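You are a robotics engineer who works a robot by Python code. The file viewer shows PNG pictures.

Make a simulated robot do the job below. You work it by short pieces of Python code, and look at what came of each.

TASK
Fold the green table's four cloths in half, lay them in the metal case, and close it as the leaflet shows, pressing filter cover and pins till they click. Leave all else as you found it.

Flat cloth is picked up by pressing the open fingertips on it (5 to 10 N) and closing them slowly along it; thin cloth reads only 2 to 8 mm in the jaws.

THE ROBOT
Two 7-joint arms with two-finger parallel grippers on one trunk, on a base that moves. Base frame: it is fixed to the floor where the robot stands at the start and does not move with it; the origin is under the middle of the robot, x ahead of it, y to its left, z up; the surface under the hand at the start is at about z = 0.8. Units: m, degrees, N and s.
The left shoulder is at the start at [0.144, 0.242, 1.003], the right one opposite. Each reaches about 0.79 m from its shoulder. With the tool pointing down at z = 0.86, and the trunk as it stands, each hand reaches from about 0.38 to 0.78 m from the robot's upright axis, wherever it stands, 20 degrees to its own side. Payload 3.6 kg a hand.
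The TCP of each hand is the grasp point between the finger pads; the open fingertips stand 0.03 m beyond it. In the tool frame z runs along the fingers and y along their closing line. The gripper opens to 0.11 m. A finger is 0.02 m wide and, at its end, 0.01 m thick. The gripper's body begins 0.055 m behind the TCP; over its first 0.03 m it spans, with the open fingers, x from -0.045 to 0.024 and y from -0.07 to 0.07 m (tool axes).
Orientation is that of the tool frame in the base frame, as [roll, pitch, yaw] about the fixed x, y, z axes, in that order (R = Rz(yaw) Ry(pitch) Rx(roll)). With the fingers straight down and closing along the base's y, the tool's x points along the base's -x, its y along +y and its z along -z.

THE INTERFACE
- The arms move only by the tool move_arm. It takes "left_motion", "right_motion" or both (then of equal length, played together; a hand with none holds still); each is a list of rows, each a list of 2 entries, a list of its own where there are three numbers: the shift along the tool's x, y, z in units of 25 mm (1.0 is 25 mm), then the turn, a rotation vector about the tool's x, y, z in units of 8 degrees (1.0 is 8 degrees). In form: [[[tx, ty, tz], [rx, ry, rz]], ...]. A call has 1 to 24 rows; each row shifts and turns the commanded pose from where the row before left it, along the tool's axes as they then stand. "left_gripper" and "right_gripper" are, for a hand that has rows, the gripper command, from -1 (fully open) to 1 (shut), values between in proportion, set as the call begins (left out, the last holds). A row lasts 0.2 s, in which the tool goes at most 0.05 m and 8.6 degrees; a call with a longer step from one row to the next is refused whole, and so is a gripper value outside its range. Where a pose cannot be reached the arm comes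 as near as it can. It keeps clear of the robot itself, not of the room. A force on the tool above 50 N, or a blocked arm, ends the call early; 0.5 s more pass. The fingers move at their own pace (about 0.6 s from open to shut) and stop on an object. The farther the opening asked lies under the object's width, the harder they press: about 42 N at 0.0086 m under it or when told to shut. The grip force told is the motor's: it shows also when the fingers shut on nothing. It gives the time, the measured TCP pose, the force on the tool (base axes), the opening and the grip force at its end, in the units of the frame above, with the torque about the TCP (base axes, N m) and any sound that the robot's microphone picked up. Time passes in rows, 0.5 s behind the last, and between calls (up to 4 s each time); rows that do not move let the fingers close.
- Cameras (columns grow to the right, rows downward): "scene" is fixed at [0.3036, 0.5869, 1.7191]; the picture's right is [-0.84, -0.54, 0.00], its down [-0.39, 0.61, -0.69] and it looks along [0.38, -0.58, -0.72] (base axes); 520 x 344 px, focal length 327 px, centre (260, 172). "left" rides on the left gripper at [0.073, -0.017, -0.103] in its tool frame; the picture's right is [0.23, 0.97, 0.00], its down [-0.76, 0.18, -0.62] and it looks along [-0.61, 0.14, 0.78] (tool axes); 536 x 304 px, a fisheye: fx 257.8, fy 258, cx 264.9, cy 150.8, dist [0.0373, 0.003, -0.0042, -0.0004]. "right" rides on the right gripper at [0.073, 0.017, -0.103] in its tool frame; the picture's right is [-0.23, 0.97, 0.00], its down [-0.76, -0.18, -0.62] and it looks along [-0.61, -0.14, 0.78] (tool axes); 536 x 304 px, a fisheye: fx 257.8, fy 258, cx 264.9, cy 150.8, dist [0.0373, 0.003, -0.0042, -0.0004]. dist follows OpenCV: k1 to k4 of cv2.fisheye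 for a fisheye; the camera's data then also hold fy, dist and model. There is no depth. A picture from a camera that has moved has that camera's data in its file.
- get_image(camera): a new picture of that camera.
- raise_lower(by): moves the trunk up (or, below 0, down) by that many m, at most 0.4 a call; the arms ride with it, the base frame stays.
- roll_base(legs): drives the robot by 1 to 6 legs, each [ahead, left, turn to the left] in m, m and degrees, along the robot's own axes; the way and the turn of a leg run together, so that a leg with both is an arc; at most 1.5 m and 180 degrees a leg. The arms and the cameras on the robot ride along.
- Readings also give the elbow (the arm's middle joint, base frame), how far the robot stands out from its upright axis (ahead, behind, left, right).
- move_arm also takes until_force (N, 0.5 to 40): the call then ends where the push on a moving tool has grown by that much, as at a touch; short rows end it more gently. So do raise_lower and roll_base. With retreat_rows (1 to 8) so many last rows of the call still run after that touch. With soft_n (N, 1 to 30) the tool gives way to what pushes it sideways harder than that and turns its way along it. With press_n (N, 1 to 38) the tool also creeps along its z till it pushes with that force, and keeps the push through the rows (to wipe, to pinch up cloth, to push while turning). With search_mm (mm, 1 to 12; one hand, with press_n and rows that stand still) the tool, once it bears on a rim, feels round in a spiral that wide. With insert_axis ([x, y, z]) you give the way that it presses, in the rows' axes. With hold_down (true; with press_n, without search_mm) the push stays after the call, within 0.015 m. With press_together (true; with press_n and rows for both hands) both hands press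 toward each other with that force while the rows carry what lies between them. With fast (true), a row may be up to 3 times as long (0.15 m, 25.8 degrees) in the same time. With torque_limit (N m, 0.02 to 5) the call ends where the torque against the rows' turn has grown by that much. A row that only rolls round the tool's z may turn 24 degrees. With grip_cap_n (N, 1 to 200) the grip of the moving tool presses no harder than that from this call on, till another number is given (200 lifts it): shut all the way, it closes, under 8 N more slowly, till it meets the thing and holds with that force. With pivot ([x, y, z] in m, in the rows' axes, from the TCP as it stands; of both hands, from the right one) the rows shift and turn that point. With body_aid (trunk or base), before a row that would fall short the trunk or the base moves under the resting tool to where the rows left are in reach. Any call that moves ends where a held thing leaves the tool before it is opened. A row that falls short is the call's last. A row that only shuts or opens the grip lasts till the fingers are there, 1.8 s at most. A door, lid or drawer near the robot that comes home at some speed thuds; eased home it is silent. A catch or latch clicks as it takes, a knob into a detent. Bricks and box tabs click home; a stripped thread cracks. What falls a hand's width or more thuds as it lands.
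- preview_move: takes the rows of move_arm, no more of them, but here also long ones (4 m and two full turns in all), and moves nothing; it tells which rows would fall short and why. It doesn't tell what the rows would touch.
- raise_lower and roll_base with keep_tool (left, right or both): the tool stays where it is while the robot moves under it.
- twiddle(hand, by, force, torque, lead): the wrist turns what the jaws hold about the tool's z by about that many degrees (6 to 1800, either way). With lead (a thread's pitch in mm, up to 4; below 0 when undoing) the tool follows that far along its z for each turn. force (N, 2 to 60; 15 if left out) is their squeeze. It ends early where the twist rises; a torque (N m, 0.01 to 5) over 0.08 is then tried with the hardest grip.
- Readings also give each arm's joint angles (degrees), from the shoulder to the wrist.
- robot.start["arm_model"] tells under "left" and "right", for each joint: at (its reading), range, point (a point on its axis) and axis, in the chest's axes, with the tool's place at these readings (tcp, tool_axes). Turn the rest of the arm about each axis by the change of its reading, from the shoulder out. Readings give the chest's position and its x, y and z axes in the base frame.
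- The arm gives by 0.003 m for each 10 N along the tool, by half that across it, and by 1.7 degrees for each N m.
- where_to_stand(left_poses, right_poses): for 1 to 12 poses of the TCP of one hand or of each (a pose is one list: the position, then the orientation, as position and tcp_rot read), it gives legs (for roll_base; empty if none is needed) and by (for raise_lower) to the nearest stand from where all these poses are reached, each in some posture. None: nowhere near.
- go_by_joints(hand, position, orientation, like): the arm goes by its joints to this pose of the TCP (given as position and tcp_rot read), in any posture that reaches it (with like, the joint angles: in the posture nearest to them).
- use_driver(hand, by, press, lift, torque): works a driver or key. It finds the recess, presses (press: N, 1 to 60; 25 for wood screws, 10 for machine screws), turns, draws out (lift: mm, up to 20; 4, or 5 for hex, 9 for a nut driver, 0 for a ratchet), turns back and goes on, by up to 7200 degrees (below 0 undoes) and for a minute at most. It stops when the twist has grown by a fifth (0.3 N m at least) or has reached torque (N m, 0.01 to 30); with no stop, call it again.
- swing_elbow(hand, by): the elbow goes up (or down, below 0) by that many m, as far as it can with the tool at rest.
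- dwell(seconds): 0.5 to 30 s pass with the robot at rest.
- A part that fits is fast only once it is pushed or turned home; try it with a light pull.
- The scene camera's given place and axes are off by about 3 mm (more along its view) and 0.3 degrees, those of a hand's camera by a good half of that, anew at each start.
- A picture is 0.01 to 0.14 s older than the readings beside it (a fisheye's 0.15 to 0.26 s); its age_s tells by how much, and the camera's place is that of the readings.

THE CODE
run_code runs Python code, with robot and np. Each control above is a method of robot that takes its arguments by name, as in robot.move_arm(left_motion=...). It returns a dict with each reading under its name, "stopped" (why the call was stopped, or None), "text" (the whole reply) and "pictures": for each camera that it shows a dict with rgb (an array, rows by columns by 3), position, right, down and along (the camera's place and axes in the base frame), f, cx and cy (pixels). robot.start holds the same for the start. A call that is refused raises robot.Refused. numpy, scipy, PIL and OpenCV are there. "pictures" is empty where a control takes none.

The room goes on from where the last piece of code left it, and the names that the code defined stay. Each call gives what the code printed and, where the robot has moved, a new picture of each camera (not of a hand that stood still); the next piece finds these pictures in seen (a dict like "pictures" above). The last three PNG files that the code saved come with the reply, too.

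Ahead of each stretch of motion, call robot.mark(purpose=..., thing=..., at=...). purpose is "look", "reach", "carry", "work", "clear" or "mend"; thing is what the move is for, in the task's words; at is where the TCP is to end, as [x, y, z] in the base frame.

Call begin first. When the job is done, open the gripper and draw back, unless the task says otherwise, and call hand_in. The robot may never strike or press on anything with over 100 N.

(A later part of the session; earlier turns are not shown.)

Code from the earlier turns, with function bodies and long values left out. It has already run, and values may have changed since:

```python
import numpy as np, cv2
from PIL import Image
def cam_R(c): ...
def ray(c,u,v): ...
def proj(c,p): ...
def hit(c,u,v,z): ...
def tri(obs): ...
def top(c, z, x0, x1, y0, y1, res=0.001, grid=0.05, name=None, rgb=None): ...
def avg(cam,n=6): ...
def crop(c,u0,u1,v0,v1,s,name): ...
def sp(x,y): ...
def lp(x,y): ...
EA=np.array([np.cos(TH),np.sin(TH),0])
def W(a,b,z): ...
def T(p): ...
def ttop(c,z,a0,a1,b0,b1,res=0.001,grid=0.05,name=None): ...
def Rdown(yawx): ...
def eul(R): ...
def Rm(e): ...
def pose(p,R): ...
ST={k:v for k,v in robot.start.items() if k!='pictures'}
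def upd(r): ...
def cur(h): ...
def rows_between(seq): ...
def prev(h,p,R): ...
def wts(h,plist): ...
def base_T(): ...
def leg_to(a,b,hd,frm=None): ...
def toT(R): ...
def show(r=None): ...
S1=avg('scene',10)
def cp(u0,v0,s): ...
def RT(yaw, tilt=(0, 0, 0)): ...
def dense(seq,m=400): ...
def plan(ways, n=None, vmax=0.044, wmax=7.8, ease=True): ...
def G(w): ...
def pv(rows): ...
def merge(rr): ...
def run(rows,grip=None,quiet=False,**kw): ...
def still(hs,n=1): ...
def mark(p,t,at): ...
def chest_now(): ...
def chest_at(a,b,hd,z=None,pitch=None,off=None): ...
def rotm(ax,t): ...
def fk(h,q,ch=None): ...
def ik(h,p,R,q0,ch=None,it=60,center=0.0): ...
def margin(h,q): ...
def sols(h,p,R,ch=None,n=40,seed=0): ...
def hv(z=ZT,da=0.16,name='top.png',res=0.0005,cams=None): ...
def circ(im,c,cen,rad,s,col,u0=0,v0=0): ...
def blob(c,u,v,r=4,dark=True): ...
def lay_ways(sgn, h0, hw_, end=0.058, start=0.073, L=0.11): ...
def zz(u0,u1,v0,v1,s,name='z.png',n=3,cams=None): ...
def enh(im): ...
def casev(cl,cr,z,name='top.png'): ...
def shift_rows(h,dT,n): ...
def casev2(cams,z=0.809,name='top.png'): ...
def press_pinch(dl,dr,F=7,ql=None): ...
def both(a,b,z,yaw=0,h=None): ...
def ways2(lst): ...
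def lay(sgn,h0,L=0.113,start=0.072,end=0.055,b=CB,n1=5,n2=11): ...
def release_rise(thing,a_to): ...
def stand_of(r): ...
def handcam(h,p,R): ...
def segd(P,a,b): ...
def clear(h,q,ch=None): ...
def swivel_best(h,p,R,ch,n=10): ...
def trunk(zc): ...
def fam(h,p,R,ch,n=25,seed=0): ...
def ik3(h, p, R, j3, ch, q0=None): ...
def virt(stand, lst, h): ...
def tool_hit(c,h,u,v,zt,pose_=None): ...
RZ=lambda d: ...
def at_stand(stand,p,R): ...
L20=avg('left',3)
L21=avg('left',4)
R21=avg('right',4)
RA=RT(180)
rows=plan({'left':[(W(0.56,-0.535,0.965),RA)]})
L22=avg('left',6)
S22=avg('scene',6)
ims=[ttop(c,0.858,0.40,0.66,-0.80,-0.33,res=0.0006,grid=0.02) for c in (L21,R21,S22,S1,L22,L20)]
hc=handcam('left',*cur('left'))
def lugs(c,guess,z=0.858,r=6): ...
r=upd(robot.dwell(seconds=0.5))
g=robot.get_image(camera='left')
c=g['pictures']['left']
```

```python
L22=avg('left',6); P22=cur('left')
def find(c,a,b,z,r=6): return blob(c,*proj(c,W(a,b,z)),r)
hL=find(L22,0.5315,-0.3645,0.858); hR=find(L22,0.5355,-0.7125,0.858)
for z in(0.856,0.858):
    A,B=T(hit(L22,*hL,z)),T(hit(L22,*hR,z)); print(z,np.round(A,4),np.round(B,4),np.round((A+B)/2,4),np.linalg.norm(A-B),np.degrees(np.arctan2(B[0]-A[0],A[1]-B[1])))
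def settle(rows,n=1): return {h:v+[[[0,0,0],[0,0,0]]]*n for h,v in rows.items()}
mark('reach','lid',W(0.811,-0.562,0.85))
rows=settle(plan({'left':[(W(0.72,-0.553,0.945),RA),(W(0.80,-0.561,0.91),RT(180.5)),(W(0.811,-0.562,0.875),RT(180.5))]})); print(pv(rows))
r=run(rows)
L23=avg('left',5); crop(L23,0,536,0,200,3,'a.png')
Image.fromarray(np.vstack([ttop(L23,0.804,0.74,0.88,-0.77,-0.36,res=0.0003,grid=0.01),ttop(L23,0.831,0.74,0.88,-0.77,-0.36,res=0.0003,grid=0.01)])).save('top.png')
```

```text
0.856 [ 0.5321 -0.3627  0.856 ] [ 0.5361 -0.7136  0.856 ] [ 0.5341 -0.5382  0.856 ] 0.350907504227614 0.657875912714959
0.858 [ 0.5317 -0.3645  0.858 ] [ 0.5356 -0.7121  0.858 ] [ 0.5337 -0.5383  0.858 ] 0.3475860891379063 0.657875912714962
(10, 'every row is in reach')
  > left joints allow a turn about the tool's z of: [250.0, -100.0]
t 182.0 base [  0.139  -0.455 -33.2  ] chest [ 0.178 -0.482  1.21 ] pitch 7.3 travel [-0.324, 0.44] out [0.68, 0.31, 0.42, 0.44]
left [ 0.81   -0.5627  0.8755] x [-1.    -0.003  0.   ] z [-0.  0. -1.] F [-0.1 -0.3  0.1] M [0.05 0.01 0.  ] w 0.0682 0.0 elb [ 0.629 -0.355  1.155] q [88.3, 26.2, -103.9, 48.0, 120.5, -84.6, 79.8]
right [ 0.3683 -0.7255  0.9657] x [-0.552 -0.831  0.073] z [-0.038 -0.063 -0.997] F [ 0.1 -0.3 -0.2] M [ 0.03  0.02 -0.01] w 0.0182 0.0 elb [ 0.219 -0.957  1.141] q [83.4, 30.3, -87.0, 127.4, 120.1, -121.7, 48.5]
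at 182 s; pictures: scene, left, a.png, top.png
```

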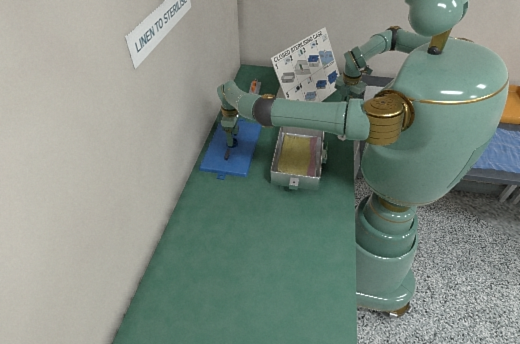

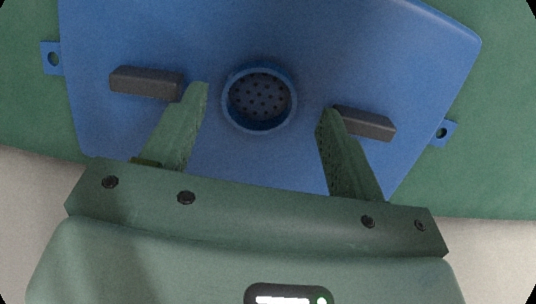

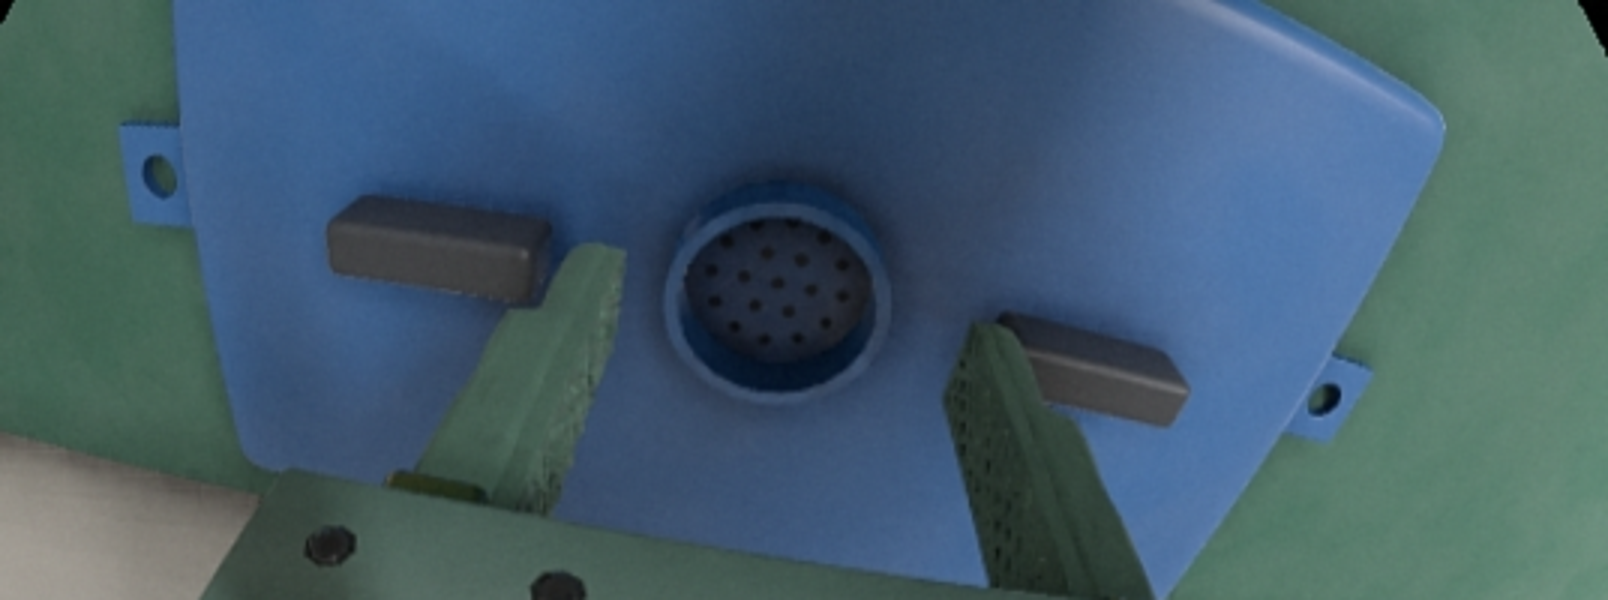

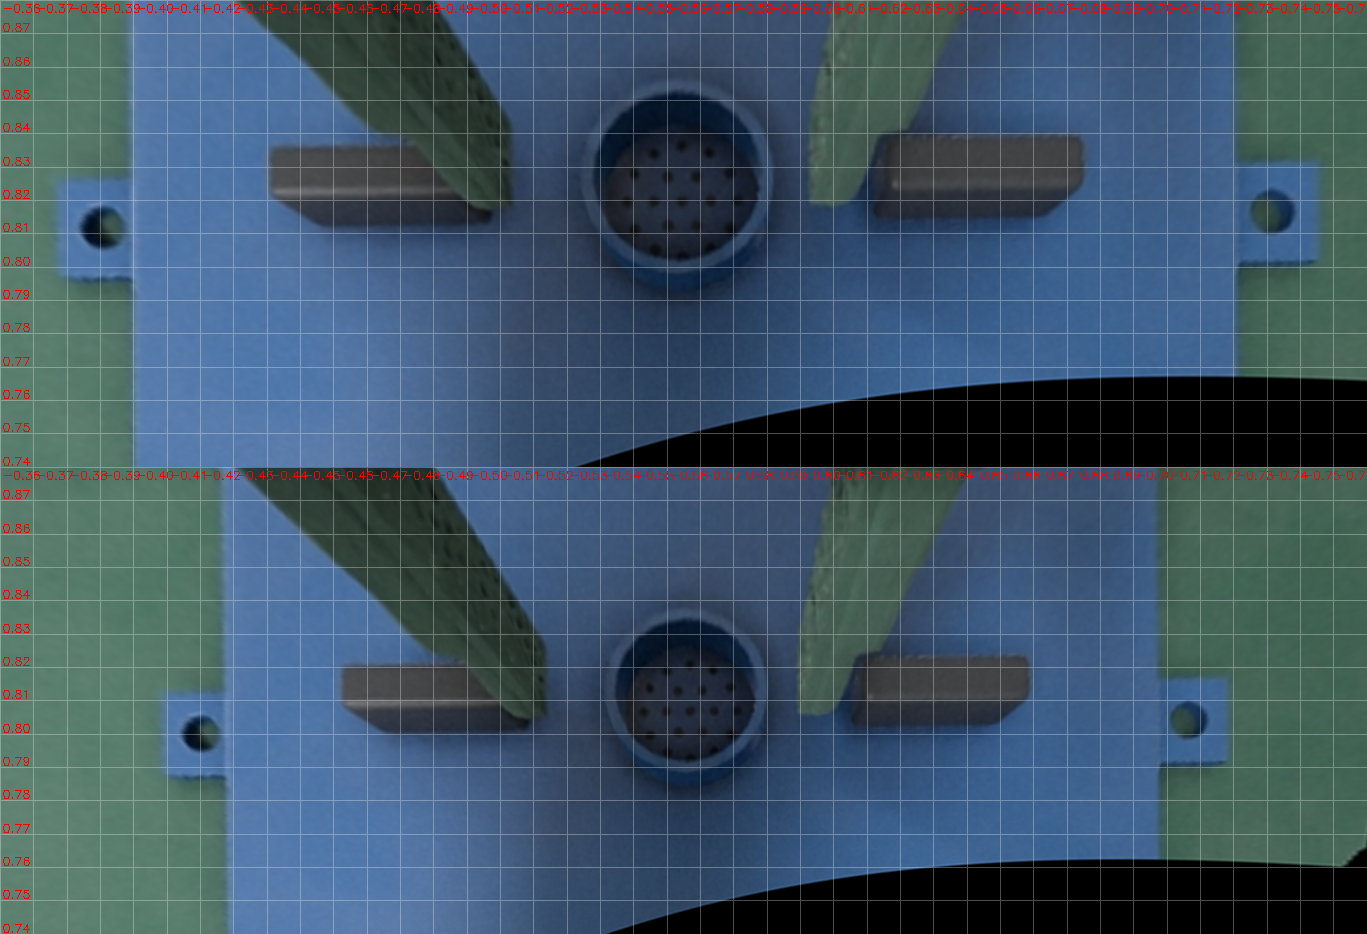

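```python
p,R=cur('left'); tp=T(p)
rows=plan({'left':[(W(0.8142,-0.5658,0.862),R),(W(0.8142,-0.5658,0.8505),R)]},n=4)
r=run(rows,until_force=3)
if not r['stopped'] or T(cur('left')[0])[2]<0.856:
    r=run(still(['left'],1),grip={'left':1},grip_cap_n=30)
    PG=cur('left'); L24=avg('left',3)
    mark('carry','lid',W(0.534,-0.538,0.906))
    p,R=cur('left')
    r=run(settle(plan({'left':[(p+[0,0,0.03],R),(p+[0,0,0.085]-0.01*EA,R)]},n=6)))
    L25=avg('left',5); crop(L25,0,536,0,200,3,'a.png')
```

```text
> left joints allow a turn about the tool's z of: [250.0, -100.0]
t 183.7 base [  0.139  -0.455 -33.2  ] chest [ 0.178 -0.482  1.21 ] pitch 7.3 travel [-0.324, 0.44] out [0.68, 0.31, 0.4, 0.44]
left [ 0.8145 -0.5666  0.8499] x [-1.    -0.003  0.   ] z [-0.  0. -1.] F [-0.2 -0.4  0. ] M [ 0.06 -0.    0.01] w 0.0682 0.0 elb [ 0.621 -0.374  1.137] q [84.7, 22.3, -102.7, 39.8, 119.7, -82.8, 75.1]
right [ 0.3684 -0.7256  0.9656] x [-0.552 -0.831  0.073] z [-0.038 -0.063 -0.997] F [ 0.1 -0.4 -0.1] M [0.04 0.02 0.  ] w 0.0182 0.0 elb [ 0.219 -0.957  1.141] q [83.4, 30.3, -87.0, 127.4, 120.1, -121.7, 48.5]
  > left joints allow a turn about the tool's z of: [250.0, -100.0]
t 185.1 base [  0.139  -0.455 -33.2  ] chest [ 0.178 -0.482  1.21 ] pitch 7.3 travel [-0.324, 0.44] out [0.68, 0.31, 0.4, 0.44]
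left [ 0.8147 -0.5659  0.8496] x [-1.    -0.003  0.002] z [-0.002  0.002 -1.   ] F [-1.8  0.6 -0.1] M [ 0.07 -0.02  0.03] w 0.0496 25.5 elb [ 0.62  -0.374  1.136] q [84.6, 22.1, -102.6, 39.3, 119.9, -83.1, 74.9]
right [ 0.3683 -0.7256  0.9656] x [-0.552 -0.831  0.073] z [-0.038 -0.063 -0.997] F [-0.  -0.3 -0.2] M [ 0.03 -0.   -0.01] w 0.0182 0.0 elb [ 0.219 -0.957  1.141] q [83.4, 30.3, -87.0, 127.4, 120.1, -121.7, 48.5]
  > left joints allow a turn about the tool's z of: [260.0, -90.0]
t 186.8 base [  0.139  -0.455 -33.2  ] chest [ 0.179 -0.482  1.21 ] pitch 7.4 travel [-0.324, 0.44] out [0.68, 0.31, 0.44, 0.44]
left [ 0.8044 -0.5666  0.935 ] x [-1.    -0.003  0.002] z [-0.002  0.002 -1.   ] F [-0.1 -0.2 -4.2] M [0.04 0.01 0.01] w 0.0496 25.4 elb [ 0.636 -0.34   1.192] q [95.6, 29.3, -105.0, 56.1, 124.7, -90.8, 86.4]
right [ 0.3687 -0.7258  0.9654] x [-0.552 -0.831  0.073] z [-0.038 -0.063 -0.997] F [ 0.3 -0.6  0. ] M [ 0.06  0.05 -0.01] w 0.0182 0.0 elb [ 0.219 -0.957  1.141] q [83.4, 30.3, -87.0, 127.4, 120.2, -121.7, 48.5]
at 187 s; pictures: scene, left, a.png
```

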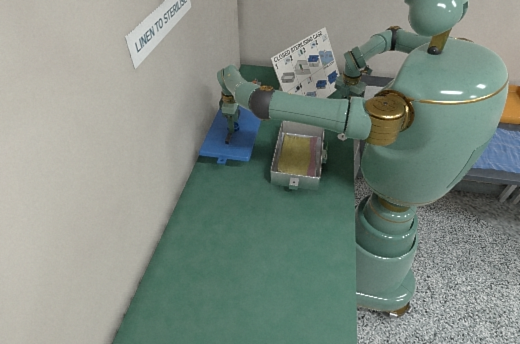

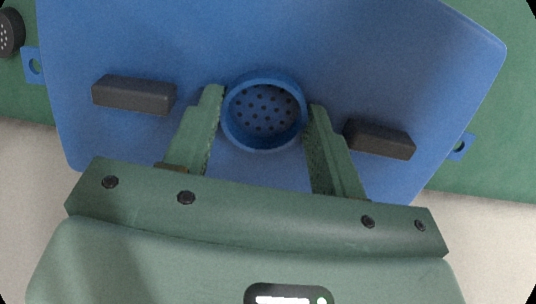

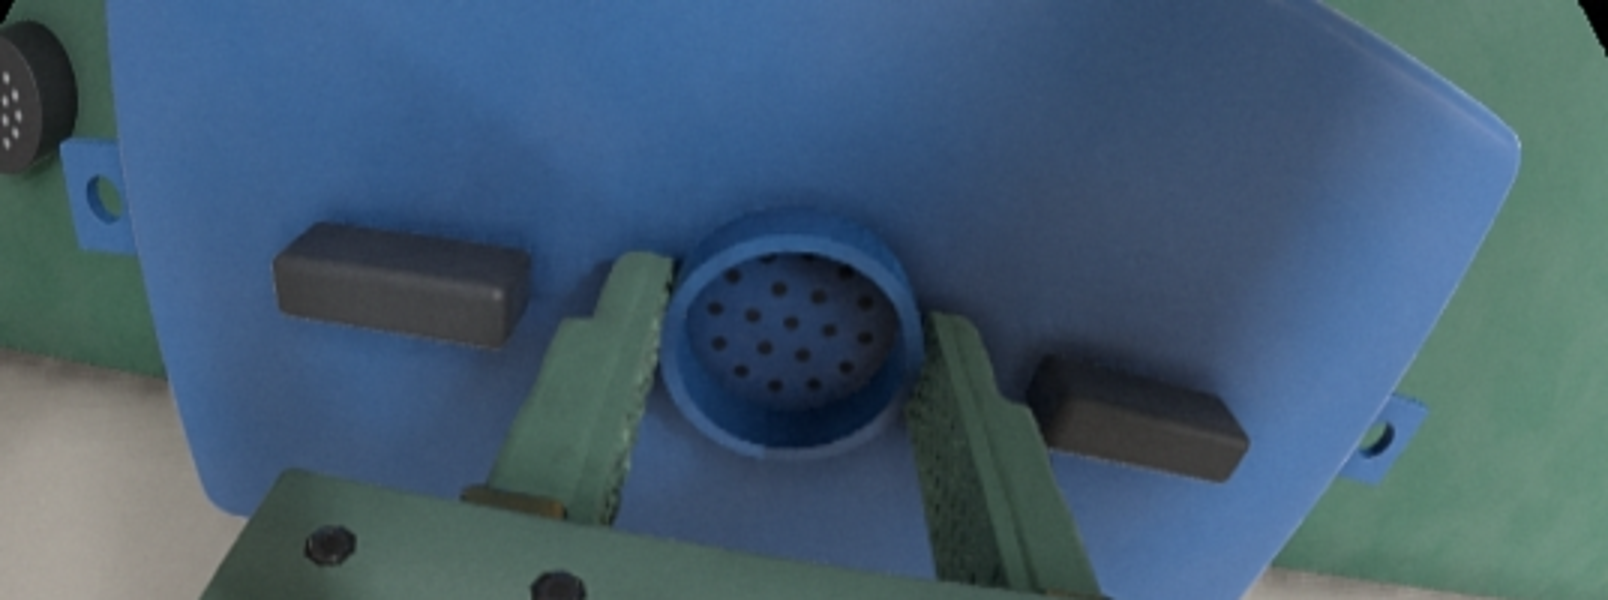

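```python
from PIL import Image
for cam in ('scene','left','right'):
    c=avg(cam,3)
    globals()['N_'+cam]=c
    Image.fromarray(np.clip(c['rgb'],0,255).astype(np.uint8)).resize((c['rgb'].shape[1]*2,c['rgb'].shape[0]*2),Image.LANCZOS).save(f'n_{cam}.png')
print(T(cur('left')[0]), T(cur('right')[0]))
```

```text
[ 0.80444304 -0.56657827  0.935     ] [ 0.36874626 -0.72575338  0.9654    ]
at 187 s; pictures: n_scene.png, n_left.png, n_right.png
```

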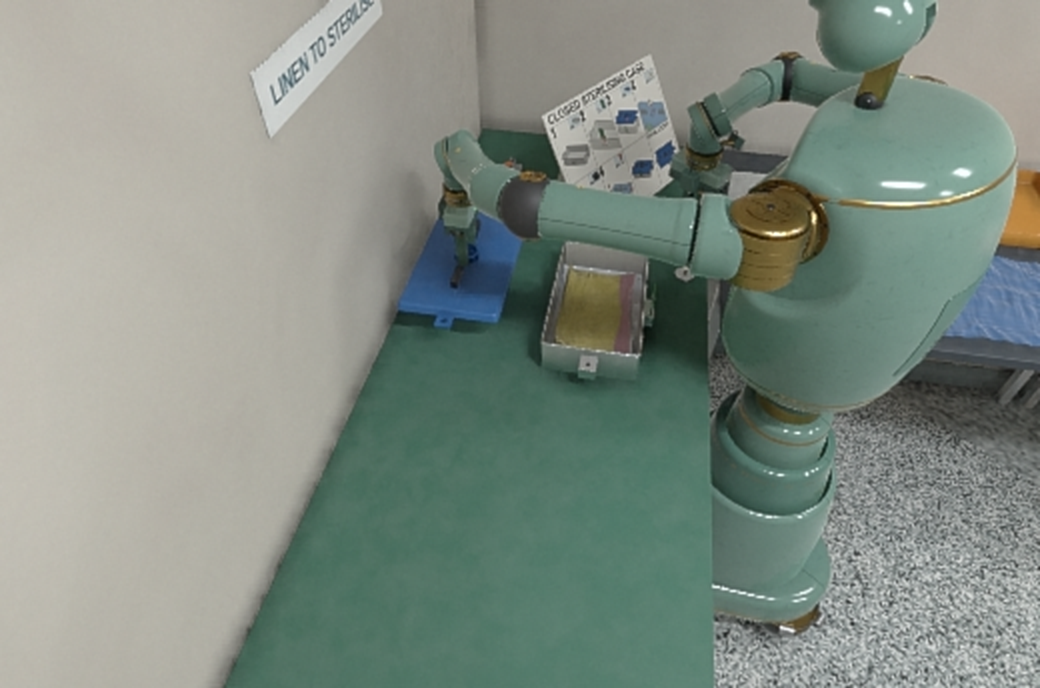

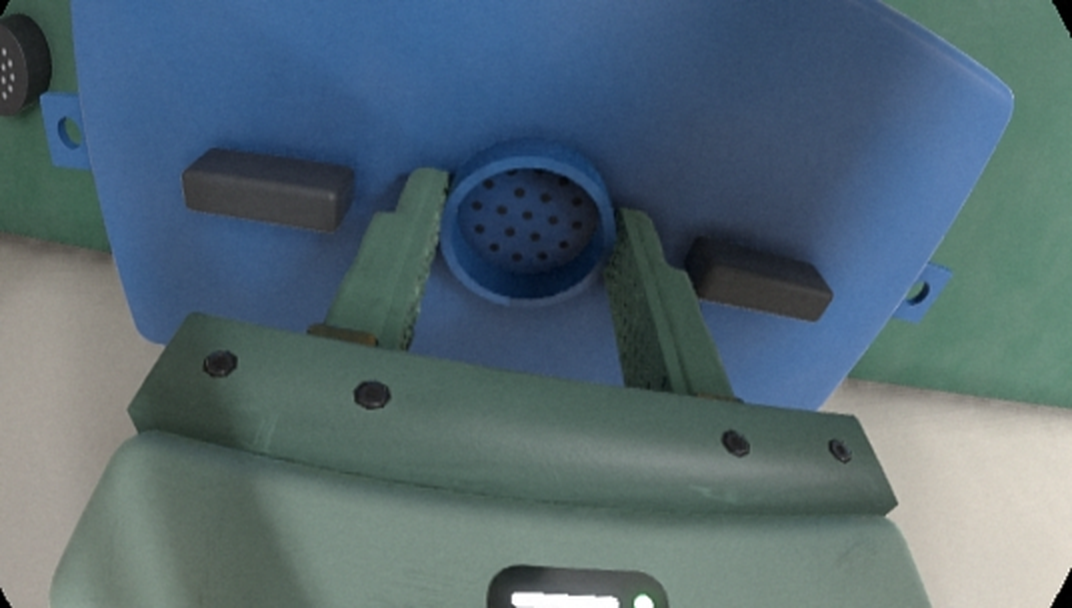

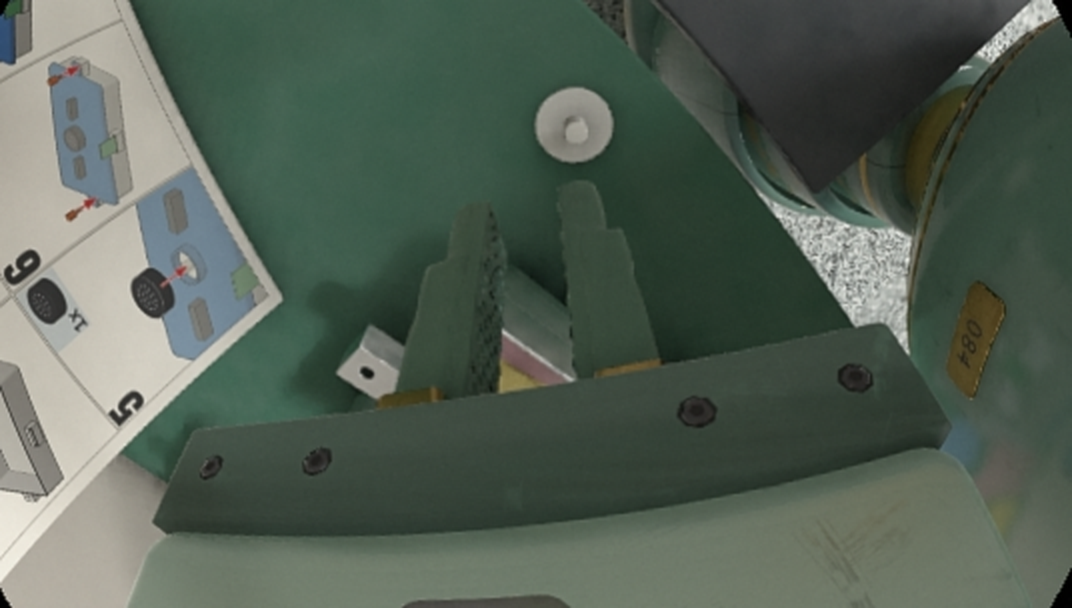

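```python
L26=avg('left',8)
a=np.hstack([cv2.resize(c['rgb'][35:100,10:75],None,fx=8,fy=8,interpolation=cv2.INTER_CUBIC) for c in (L24,L26)])
b=np.hstack([cv2.resize(c['rgb'][115:180,425:490],None,fx=8,fy=8,interpolation=cv2.INTER_CUBIC) for c in (L24,L26)])
Image.fromarray(np.vstack([a,b])).save('cmp.png')
a=np.hstack([cv2.resize(c['rgb'][0:100,420:520],None,fx=5,fy=5,interpolation=cv2.INTER_CUBIC) for c in (L24,L26)])
b=np.hstack([cv2.resize(c['rgb'][60:160,215:315],None,fx=5,fy=5,interpolation=cv2.INTER_CUBIC) for c in (L24,L26)])
Image.fromarray(np.vstack([a,b])).save('cmp2.png')
print(PG); show()
```

```text
(array([ 0.9677, -0.2178,  0.8496]), array([[-9.25208309e-01, -3.79452763e-01, -2.27706791e-03],
       [-3.79455582e-01,  9.25209465e-01,  9.52520176e-04],
       [ 1.74532837e-03,  1.74532571e-03, -9.99996954e-01]]))
t 186.8 base [  0.139  -0.455 -33.2  ] chest [ 0.179 -0.482  1.21 ] pitch 7.4 travel [-0.324, 0.44] out [0.68, 0.31, 0.44, 0.44]
left [ 0.8044 -0.5666  0.935 ] x [-1.    -0.003  0.002] z [-0.002  0.002 -1.   ] F [-0.1 -0.2 -4.2] M [0.04 0.01 0.01] w 0.0496 25.4 elb [ 0.636 -0.34   1.192] q [95.6, 29.3, -105.0, 56.1, 124.7, -90.8, 86.4]
right [ 0.3687 -0.7258  0.9654] x [-0.552 -0.831  0.073] z [-0.038 -0.063 -0.997] F [ 0.3 -0.6  0. ] M [ 0.06  0.05 -0.01] w 0.0182 0.0 elb [ 0.219 -0.957  1.141] q [83.4, 30.3, -87.0, 127.4, 120.2, -121.7, 48.5]
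at 187 s; pictures: cmp.png, cmp2.png
```

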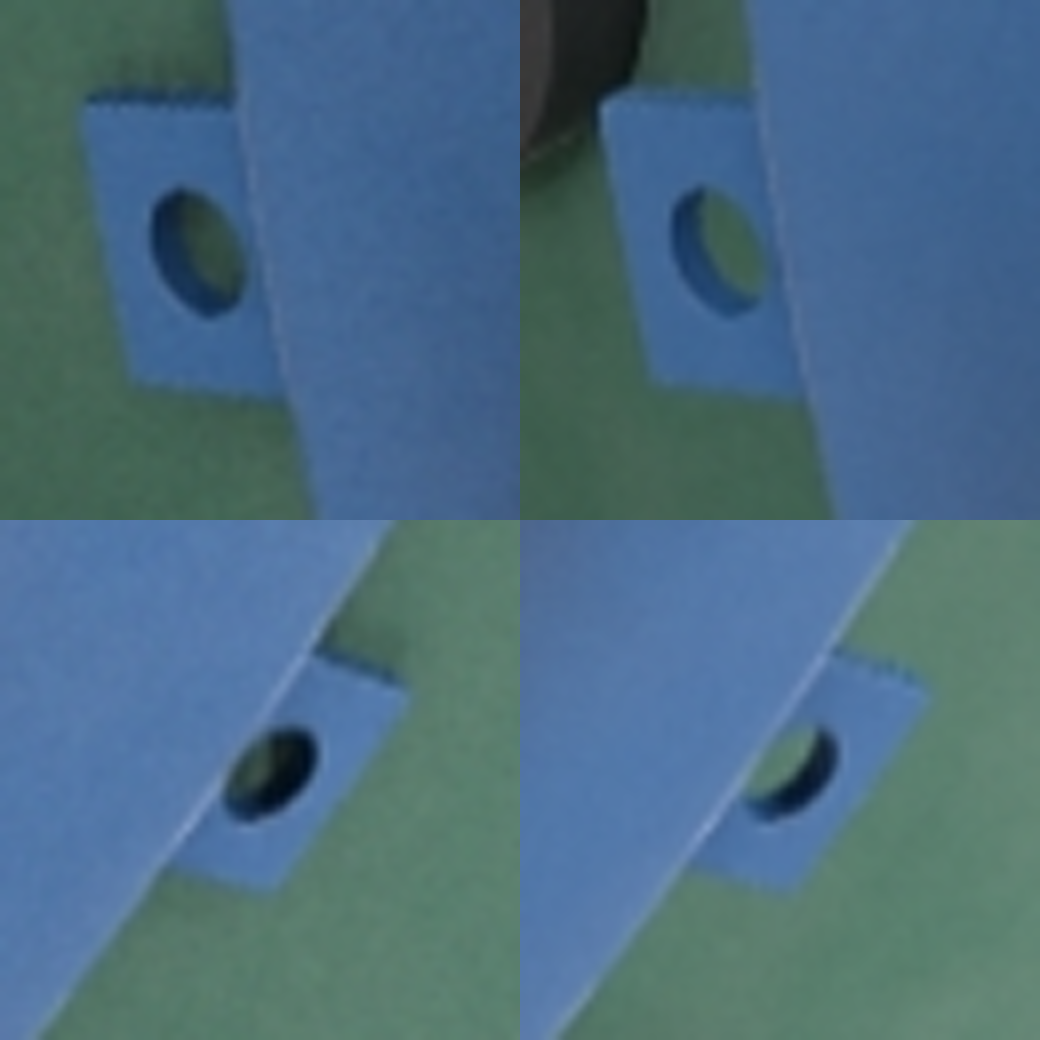

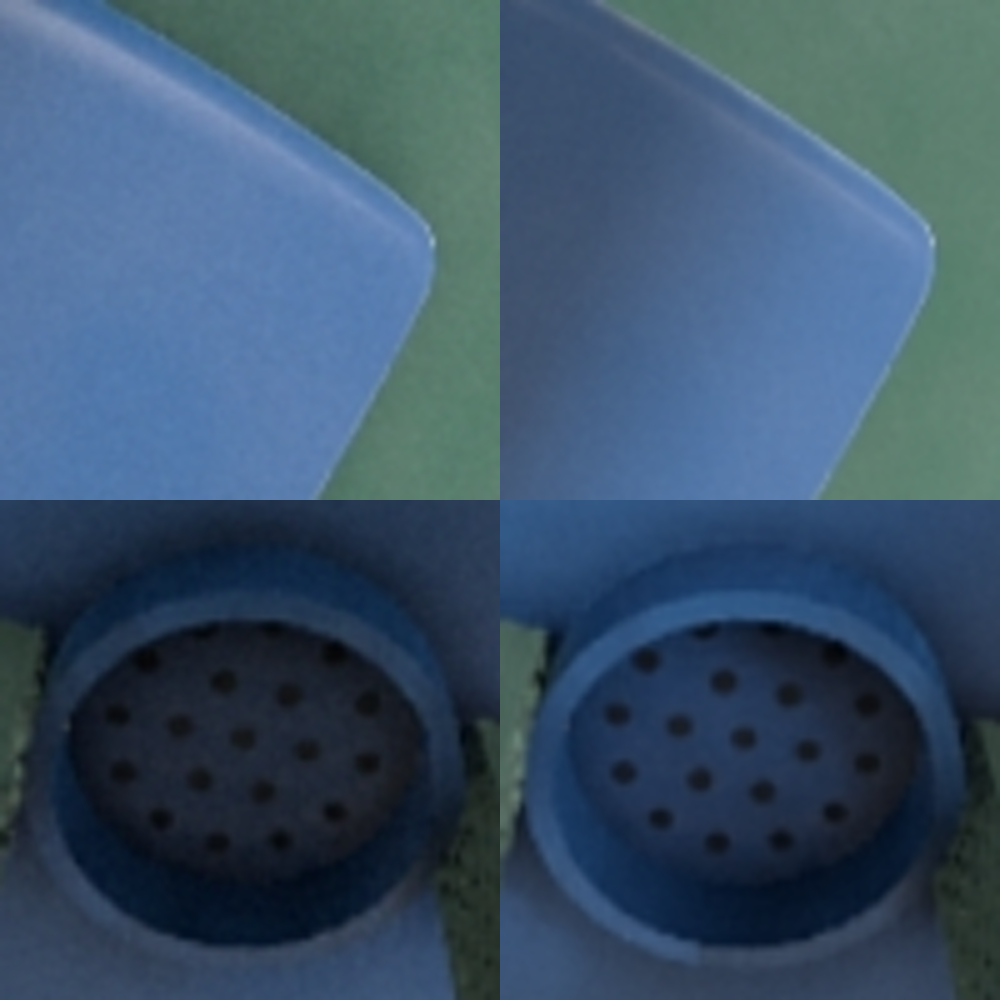

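```python
RLID=RZ(-0.16)@PG[1]
mark('carry','lid',W(0.5346,-0.5378,0.9055))
rows=settle(plan({'left':[(W(0.72,-0.553,0.947),RLID),(W(0.575,-0.5395,0.944),RLID),(W(0.5346,-0.5378,0.928),RLID)]},vmax=0.036))
print(len(rows['left'])); pv(rows)
r=run(rows)
L27=avg('left',6); R27=avg('right',6); S27=avg('scene',6)
a=cv2.resize(L27['rgb'][25:110,0:85],None,fx=6,fy=6,interpolation=cv2.INTER_CUBIC)
b=cv2.resize(L27['rgb'][105:190,420:505],None,fx=6,fy=6,interpolation=cv2.INTER_CUBIC)
Image.fromarray(np.hstack([a,b])).save('cmp.png')
crop(R27,140,320,120,230,5,'r.png'); crop(S27,250,350,100,210,8,'s.png')
```

```text
11
  > left joints allow a turn about the tool's z of: [320.0, -30.0]
t 189.4 base [  0.139  -0.455 -33.2  ] chest [ 0.179 -0.482  1.209] pitch 7.4 travel [-0.324, 0.44] out [0.43, 0.31, 0.49, 0.44]
left [ 0.5344 -0.5383  0.9272] x [-1.    -0.003  0.002] z [-0.002  0.003 -1.   ] F [-0.  -0.3 -4. ] M [0.06 0.02 0.01] w 0.0496 25.3 elb [ 0.64  -0.291  1.225] q [104.0, 37.9, -115.9, 123.7, 105.6, -81.8, 142.9]
right [ 0.3686 -0.7256  0.9656] x [-0.552 -0.831  0.073] z [-0.038 -0.063 -0.997] F [ 0.  -0.2  0. ] M [0.02 0.   0.  ] w 0.0182 0.1 elb [ 0.22  -0.957  1.141] q [83.6, 30.3, -87.0, 127.5, 120.3, -121.7, 48.6]
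at 189 s; pictures: scene, left, cmp.png, r.png, s.png
```

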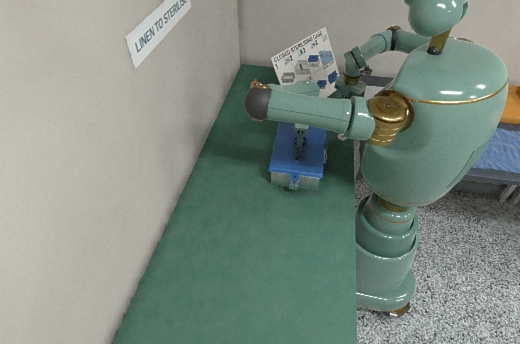

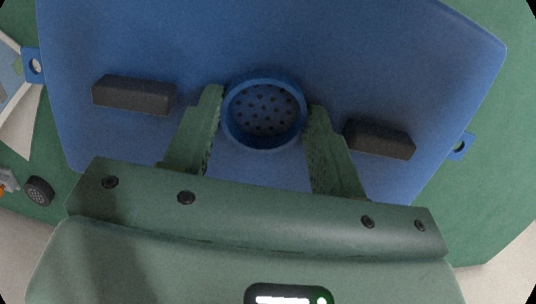

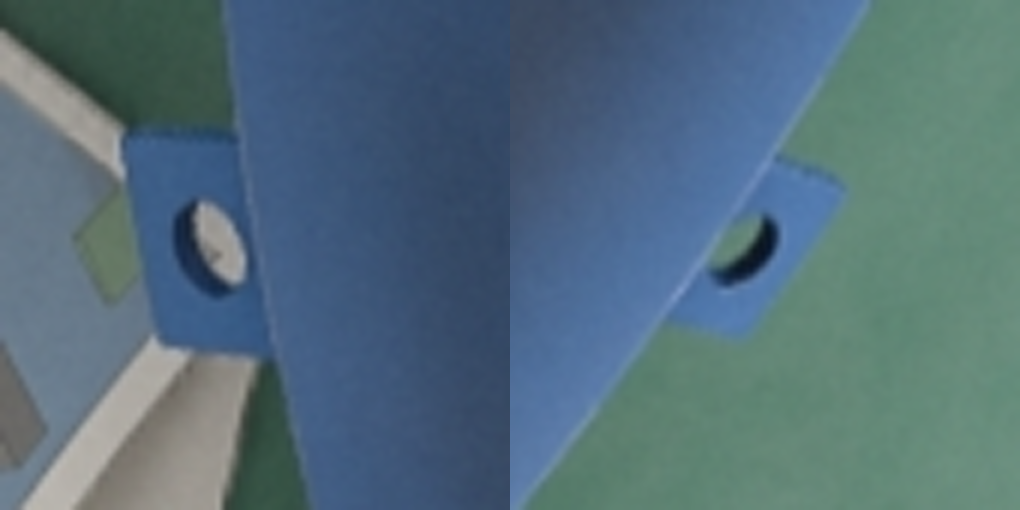

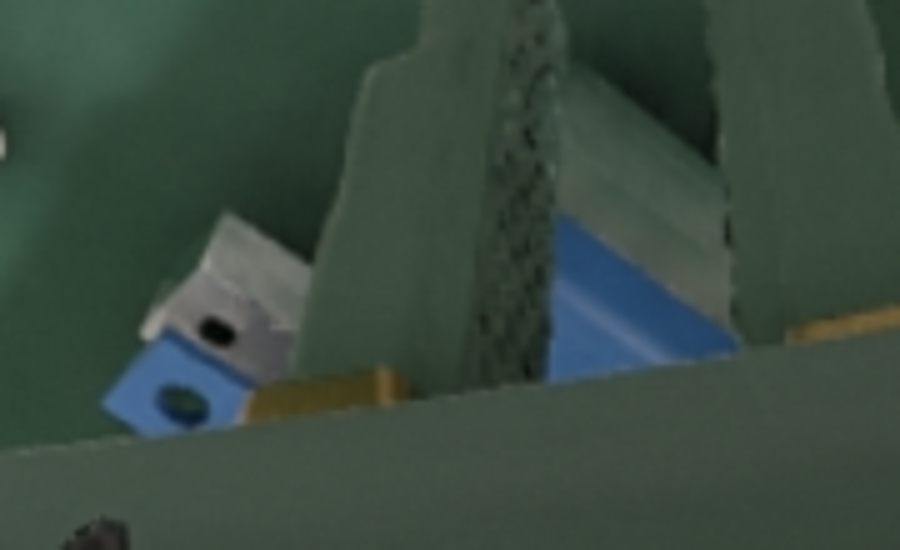

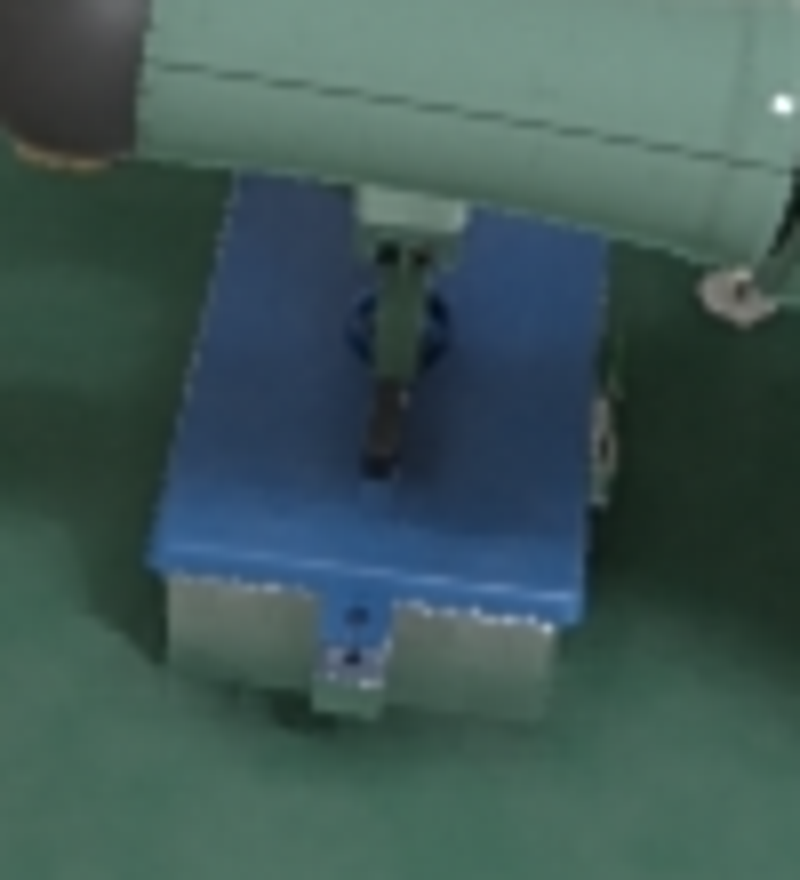

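```python
f=cp(140,120,5)
for zl in (0.854,0.856,0.858):
    print('lug',zl,np.round(T(hit(R27,*f(217,331),zl)),4))
for zt in (0.8796,0.8816,0.8836):
    print('tab',zt,np.round(T(hit(R27,*f(182,406),zt)),4))
f=cp(250,100,8)
print('scene lug',np.round(T(hit(S27,*f(352,657),0.856)),4),'tab',np.round(T(hit(S27,*f(357,615),0.8816)),4))
crop(S27,280,310,165,195,24,'s.png'); crop(R27,150,210,155,215,14,'r.png')
```

```text
lug 0.854 [ 0.5365 -0.7041  0.854 ]
lug 0.856 [ 0.5345 -0.7047  0.856 ]
lug 0.858 [ 0.5325 -0.7053  0.858 ]
tab 0.8796 [ 0.5373 -0.7053  0.8796]
tab 0.8816 [ 0.535  -0.706   0.8816]
tab 0.8836 [ 0.5328 -0.7066  0.8836]
scene lug [ 0.5298 -0.361   0.856 ] tab [ 0.5297 -0.3627  0.8816]
at 189 s; pictures: s.png, r.png
```

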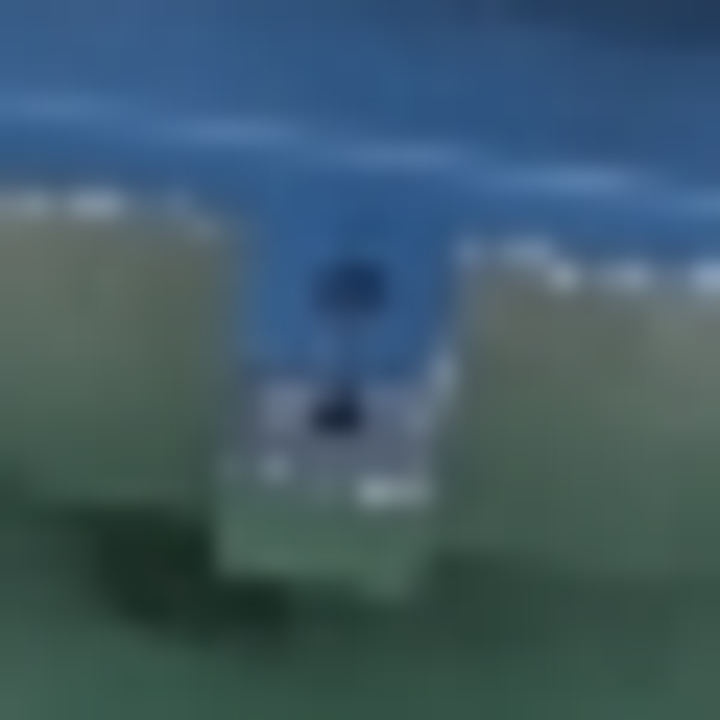

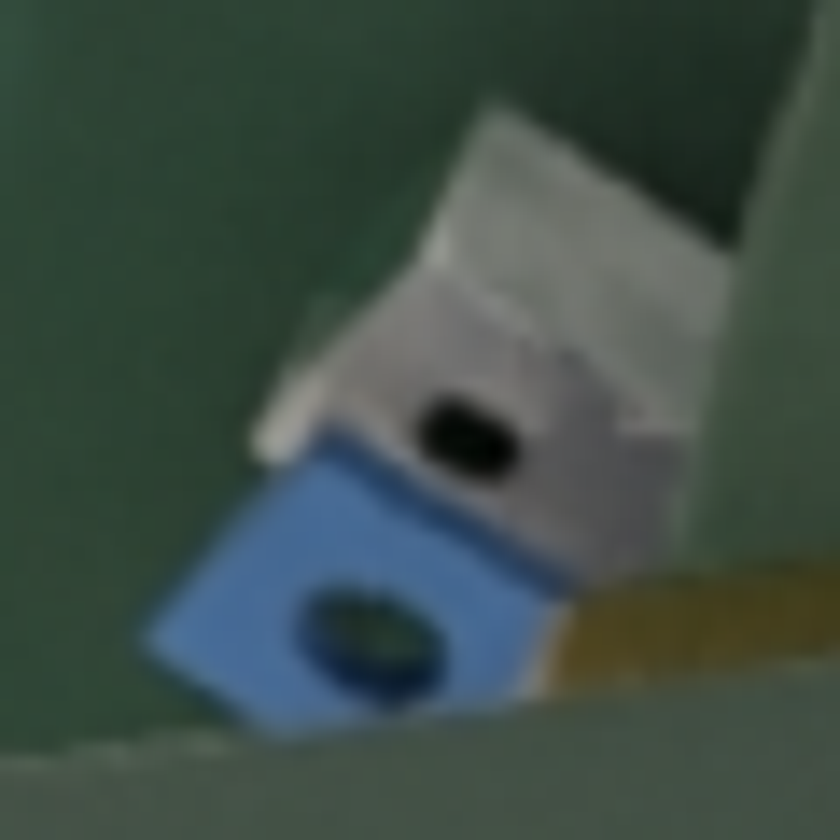

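```python
rows=shift_rows('left',[0,0.0009,-0.004],1)+shift_rows('left',[0,0,-0.023],7)
r=run({'left':rows},until_force=5)
r=upd(robot.dwell(seconds=0.5)); show(r)
L28=avg('left',6); R28=avg('right',6); S28=avg('scene',6)
a=cv2.resize(L28['rgb'][25:110,0:85],None,fx=6,fy=6,interpolation=cv2.INTER_CUBIC)
b=cv2.resize(L28['rgb'][105:190,420:505],None,fx=6,fy=6,interpolation=cv2.INTER_CUBIC)
Image.fromarray(np.hstack([a,b])).save('cmp.png')
crop(R28,140,320,120,230,5,'r.png'); crop(S28,250,350,100,210,8,'s.png')
```

```text
STOPPED: stopped in row 7 (left hand): the force on the tool changed by as much as was asked; the commanded pose now lies on the row's line, as far along as the tool got
  > left joints allow a turn about the tool's z of: [320.0, -30.0]
  > stopped in row 7 (left hand): the force on the tool changed by as much as was asked; the commanded pose now lies on the row's line, as far along as the tool got
t 191.3 base [  0.139  -0.455 -33.2  ] chest [ 0.178 -0.482  1.209] pitch 7.4 travel [-0.323, 0.44] out [0.43, 0.31, 0.48, 0.44]
left [ 0.5355 -0.5371  0.91  ] x [-1.    -0.003  0.002] z [-0.002  0.002 -1.   ] F [-0.3 -0.3 -4. ] M [ 0.06 -0.01  0.01] w 0.0496 25.4 elb [ 0.641 -0.293  1.213] q [101.5, 37.8, -116.7, 122.6, 102.5, -80.6, 142.6]
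right [ 0.3684 -0.7256  0.9656] x [-0.552 -0.831  0.073] z [-0.038 -0.063 -0.997] F [ 0.3 -0.2 -0.6] M [0.02 0.05 0.  ] w 0.0182 0.1 elb [ 0.22  -0.957  1.141] q [83.6, 30.3, -86.9, 127.5, 120.3, -121.7, 48.6]
t 191.9 base [  0.139  -0.455 -33.2  ] chest [ 0.179 -0.482  1.209] pitch 7.4 travel [-0.323, 0.44] out [0.43, 0.31, 0.48, 0.44]
left [ 0.5355 -0.5372  0.91  ] x [-1.    -0.003  0.002] z [-0.002  0.002 -1.   ] F [-0.2 -0.4 -4.1] M [ 0.06 -0.    0.01] w 0.0496 25.3 elb [ 0.641 -0.293  1.213] q [101.5, 37.7, -116.7, 122.6, 102.5, -80.6, 142.6]
right [ 0.3686 -0.7257  0.9655] x [-0.552 -0.831  0.073] z [-0.038 -0.063 -0.997] F [ 0.2 -0.1 -0.4] M [-0.    0.02  0.  ] w 0.0182 0.1 elb [ 0.22  -0.957  1.141] q [83.6, 30.3, -87.0, 127.5, 120.3, -121.7, 48.6]
at 192 s; pictures: scene, left, cmp.png, r.png, s.png
```

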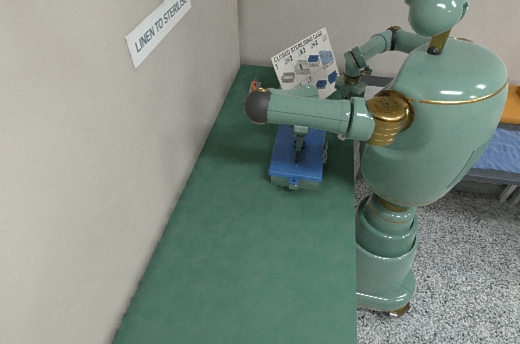

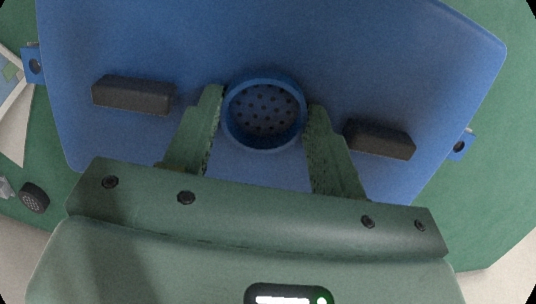

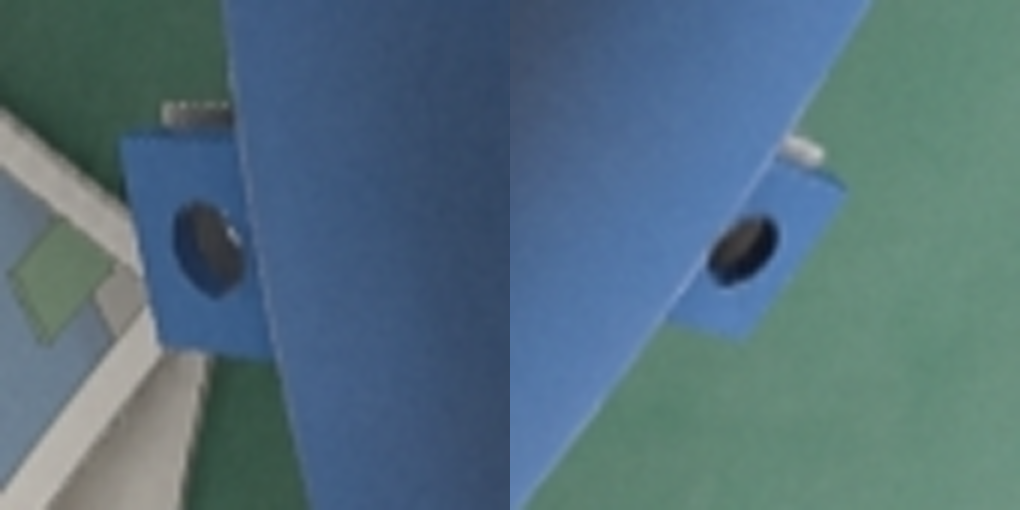

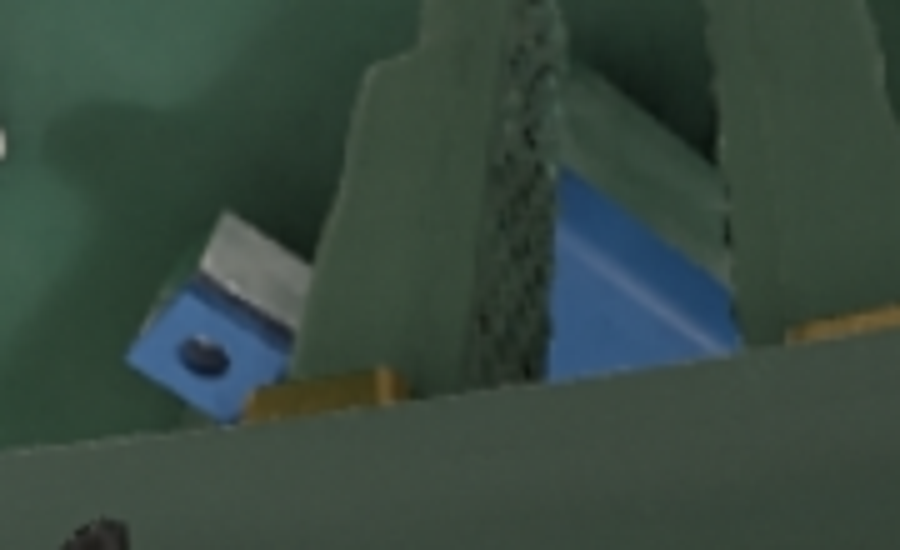

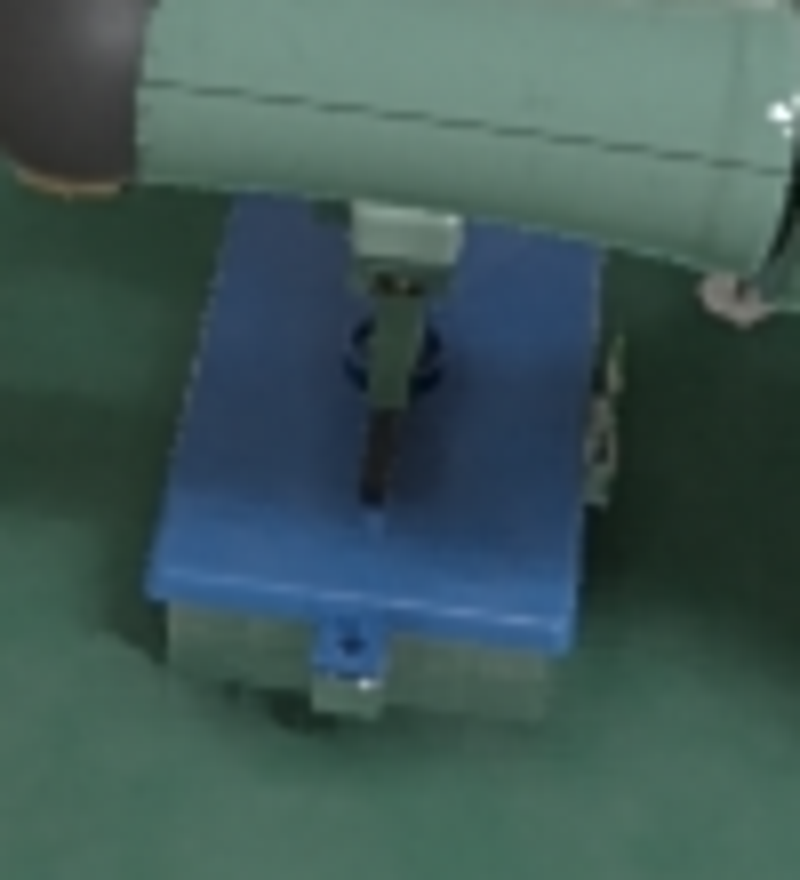

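```python
r=run({'left':shift_rows('left',[-0.0003,0,-0.002],1)+[[[0,0,0],[0,0,0]]]*4},press_n=6)
L29=avg('left',6); R29=avg('right',6); S29=avg('scene',6)
a=cv2.resize(L29['rgb'][25:110,0:85],None,fx=6,fy=6,interpolation=cv2.INTER_CUBIC)
b=cv2.resize(L29['rgb'][105:190,420:505],None,fx=6,fy=6,interpolation=cv2.INTER_CUBIC)
Image.fromarray(np.hstack([a,b])).save('cmp.png')
crop(R29,150,210,155,215,14,'r.png'); crop(S29,250,350,100,210,8,'s.png')
```

```text
> left joints allow a turn about the tool's z of: [320.0, -30.0]
t 193.6 base [  0.139  -0.455 -33.2  ] chest [ 0.178 -0.482  1.209] pitch 7.4 travel [-0.323, 0.44] out [0.43, 0.31, 0.48, 0.44]
left [ 0.5351 -0.5373  0.9097] x [-1.    -0.003  0.   ] z [-0.     0.002 -1.   ] F [ 1.1 -0.8  2.3] M [ 0.1  -0.04  0.02] w 0.0496 24.9 elb [ 0.641 -0.293  1.213] q [101.5, 37.7, -116.7, 122.7, 102.3, -80.6, 142.8]
right [ 0.3683 -0.7257  0.9655] x [-0.552 -0.831  0.073] z [-0.038 -0.063 -0.997] F [ 0.1 -0.4 -0.3] M [0.04 0.01 0.  ] w 0.0182 0.1 elb [ 0.22  -0.957  1.141] q [83.5, 30.3, -87.0, 127.5, 120.3, -121.7, 48.6]
at 194 s; pictures: scene, cmp.png, r.png, s.png
```

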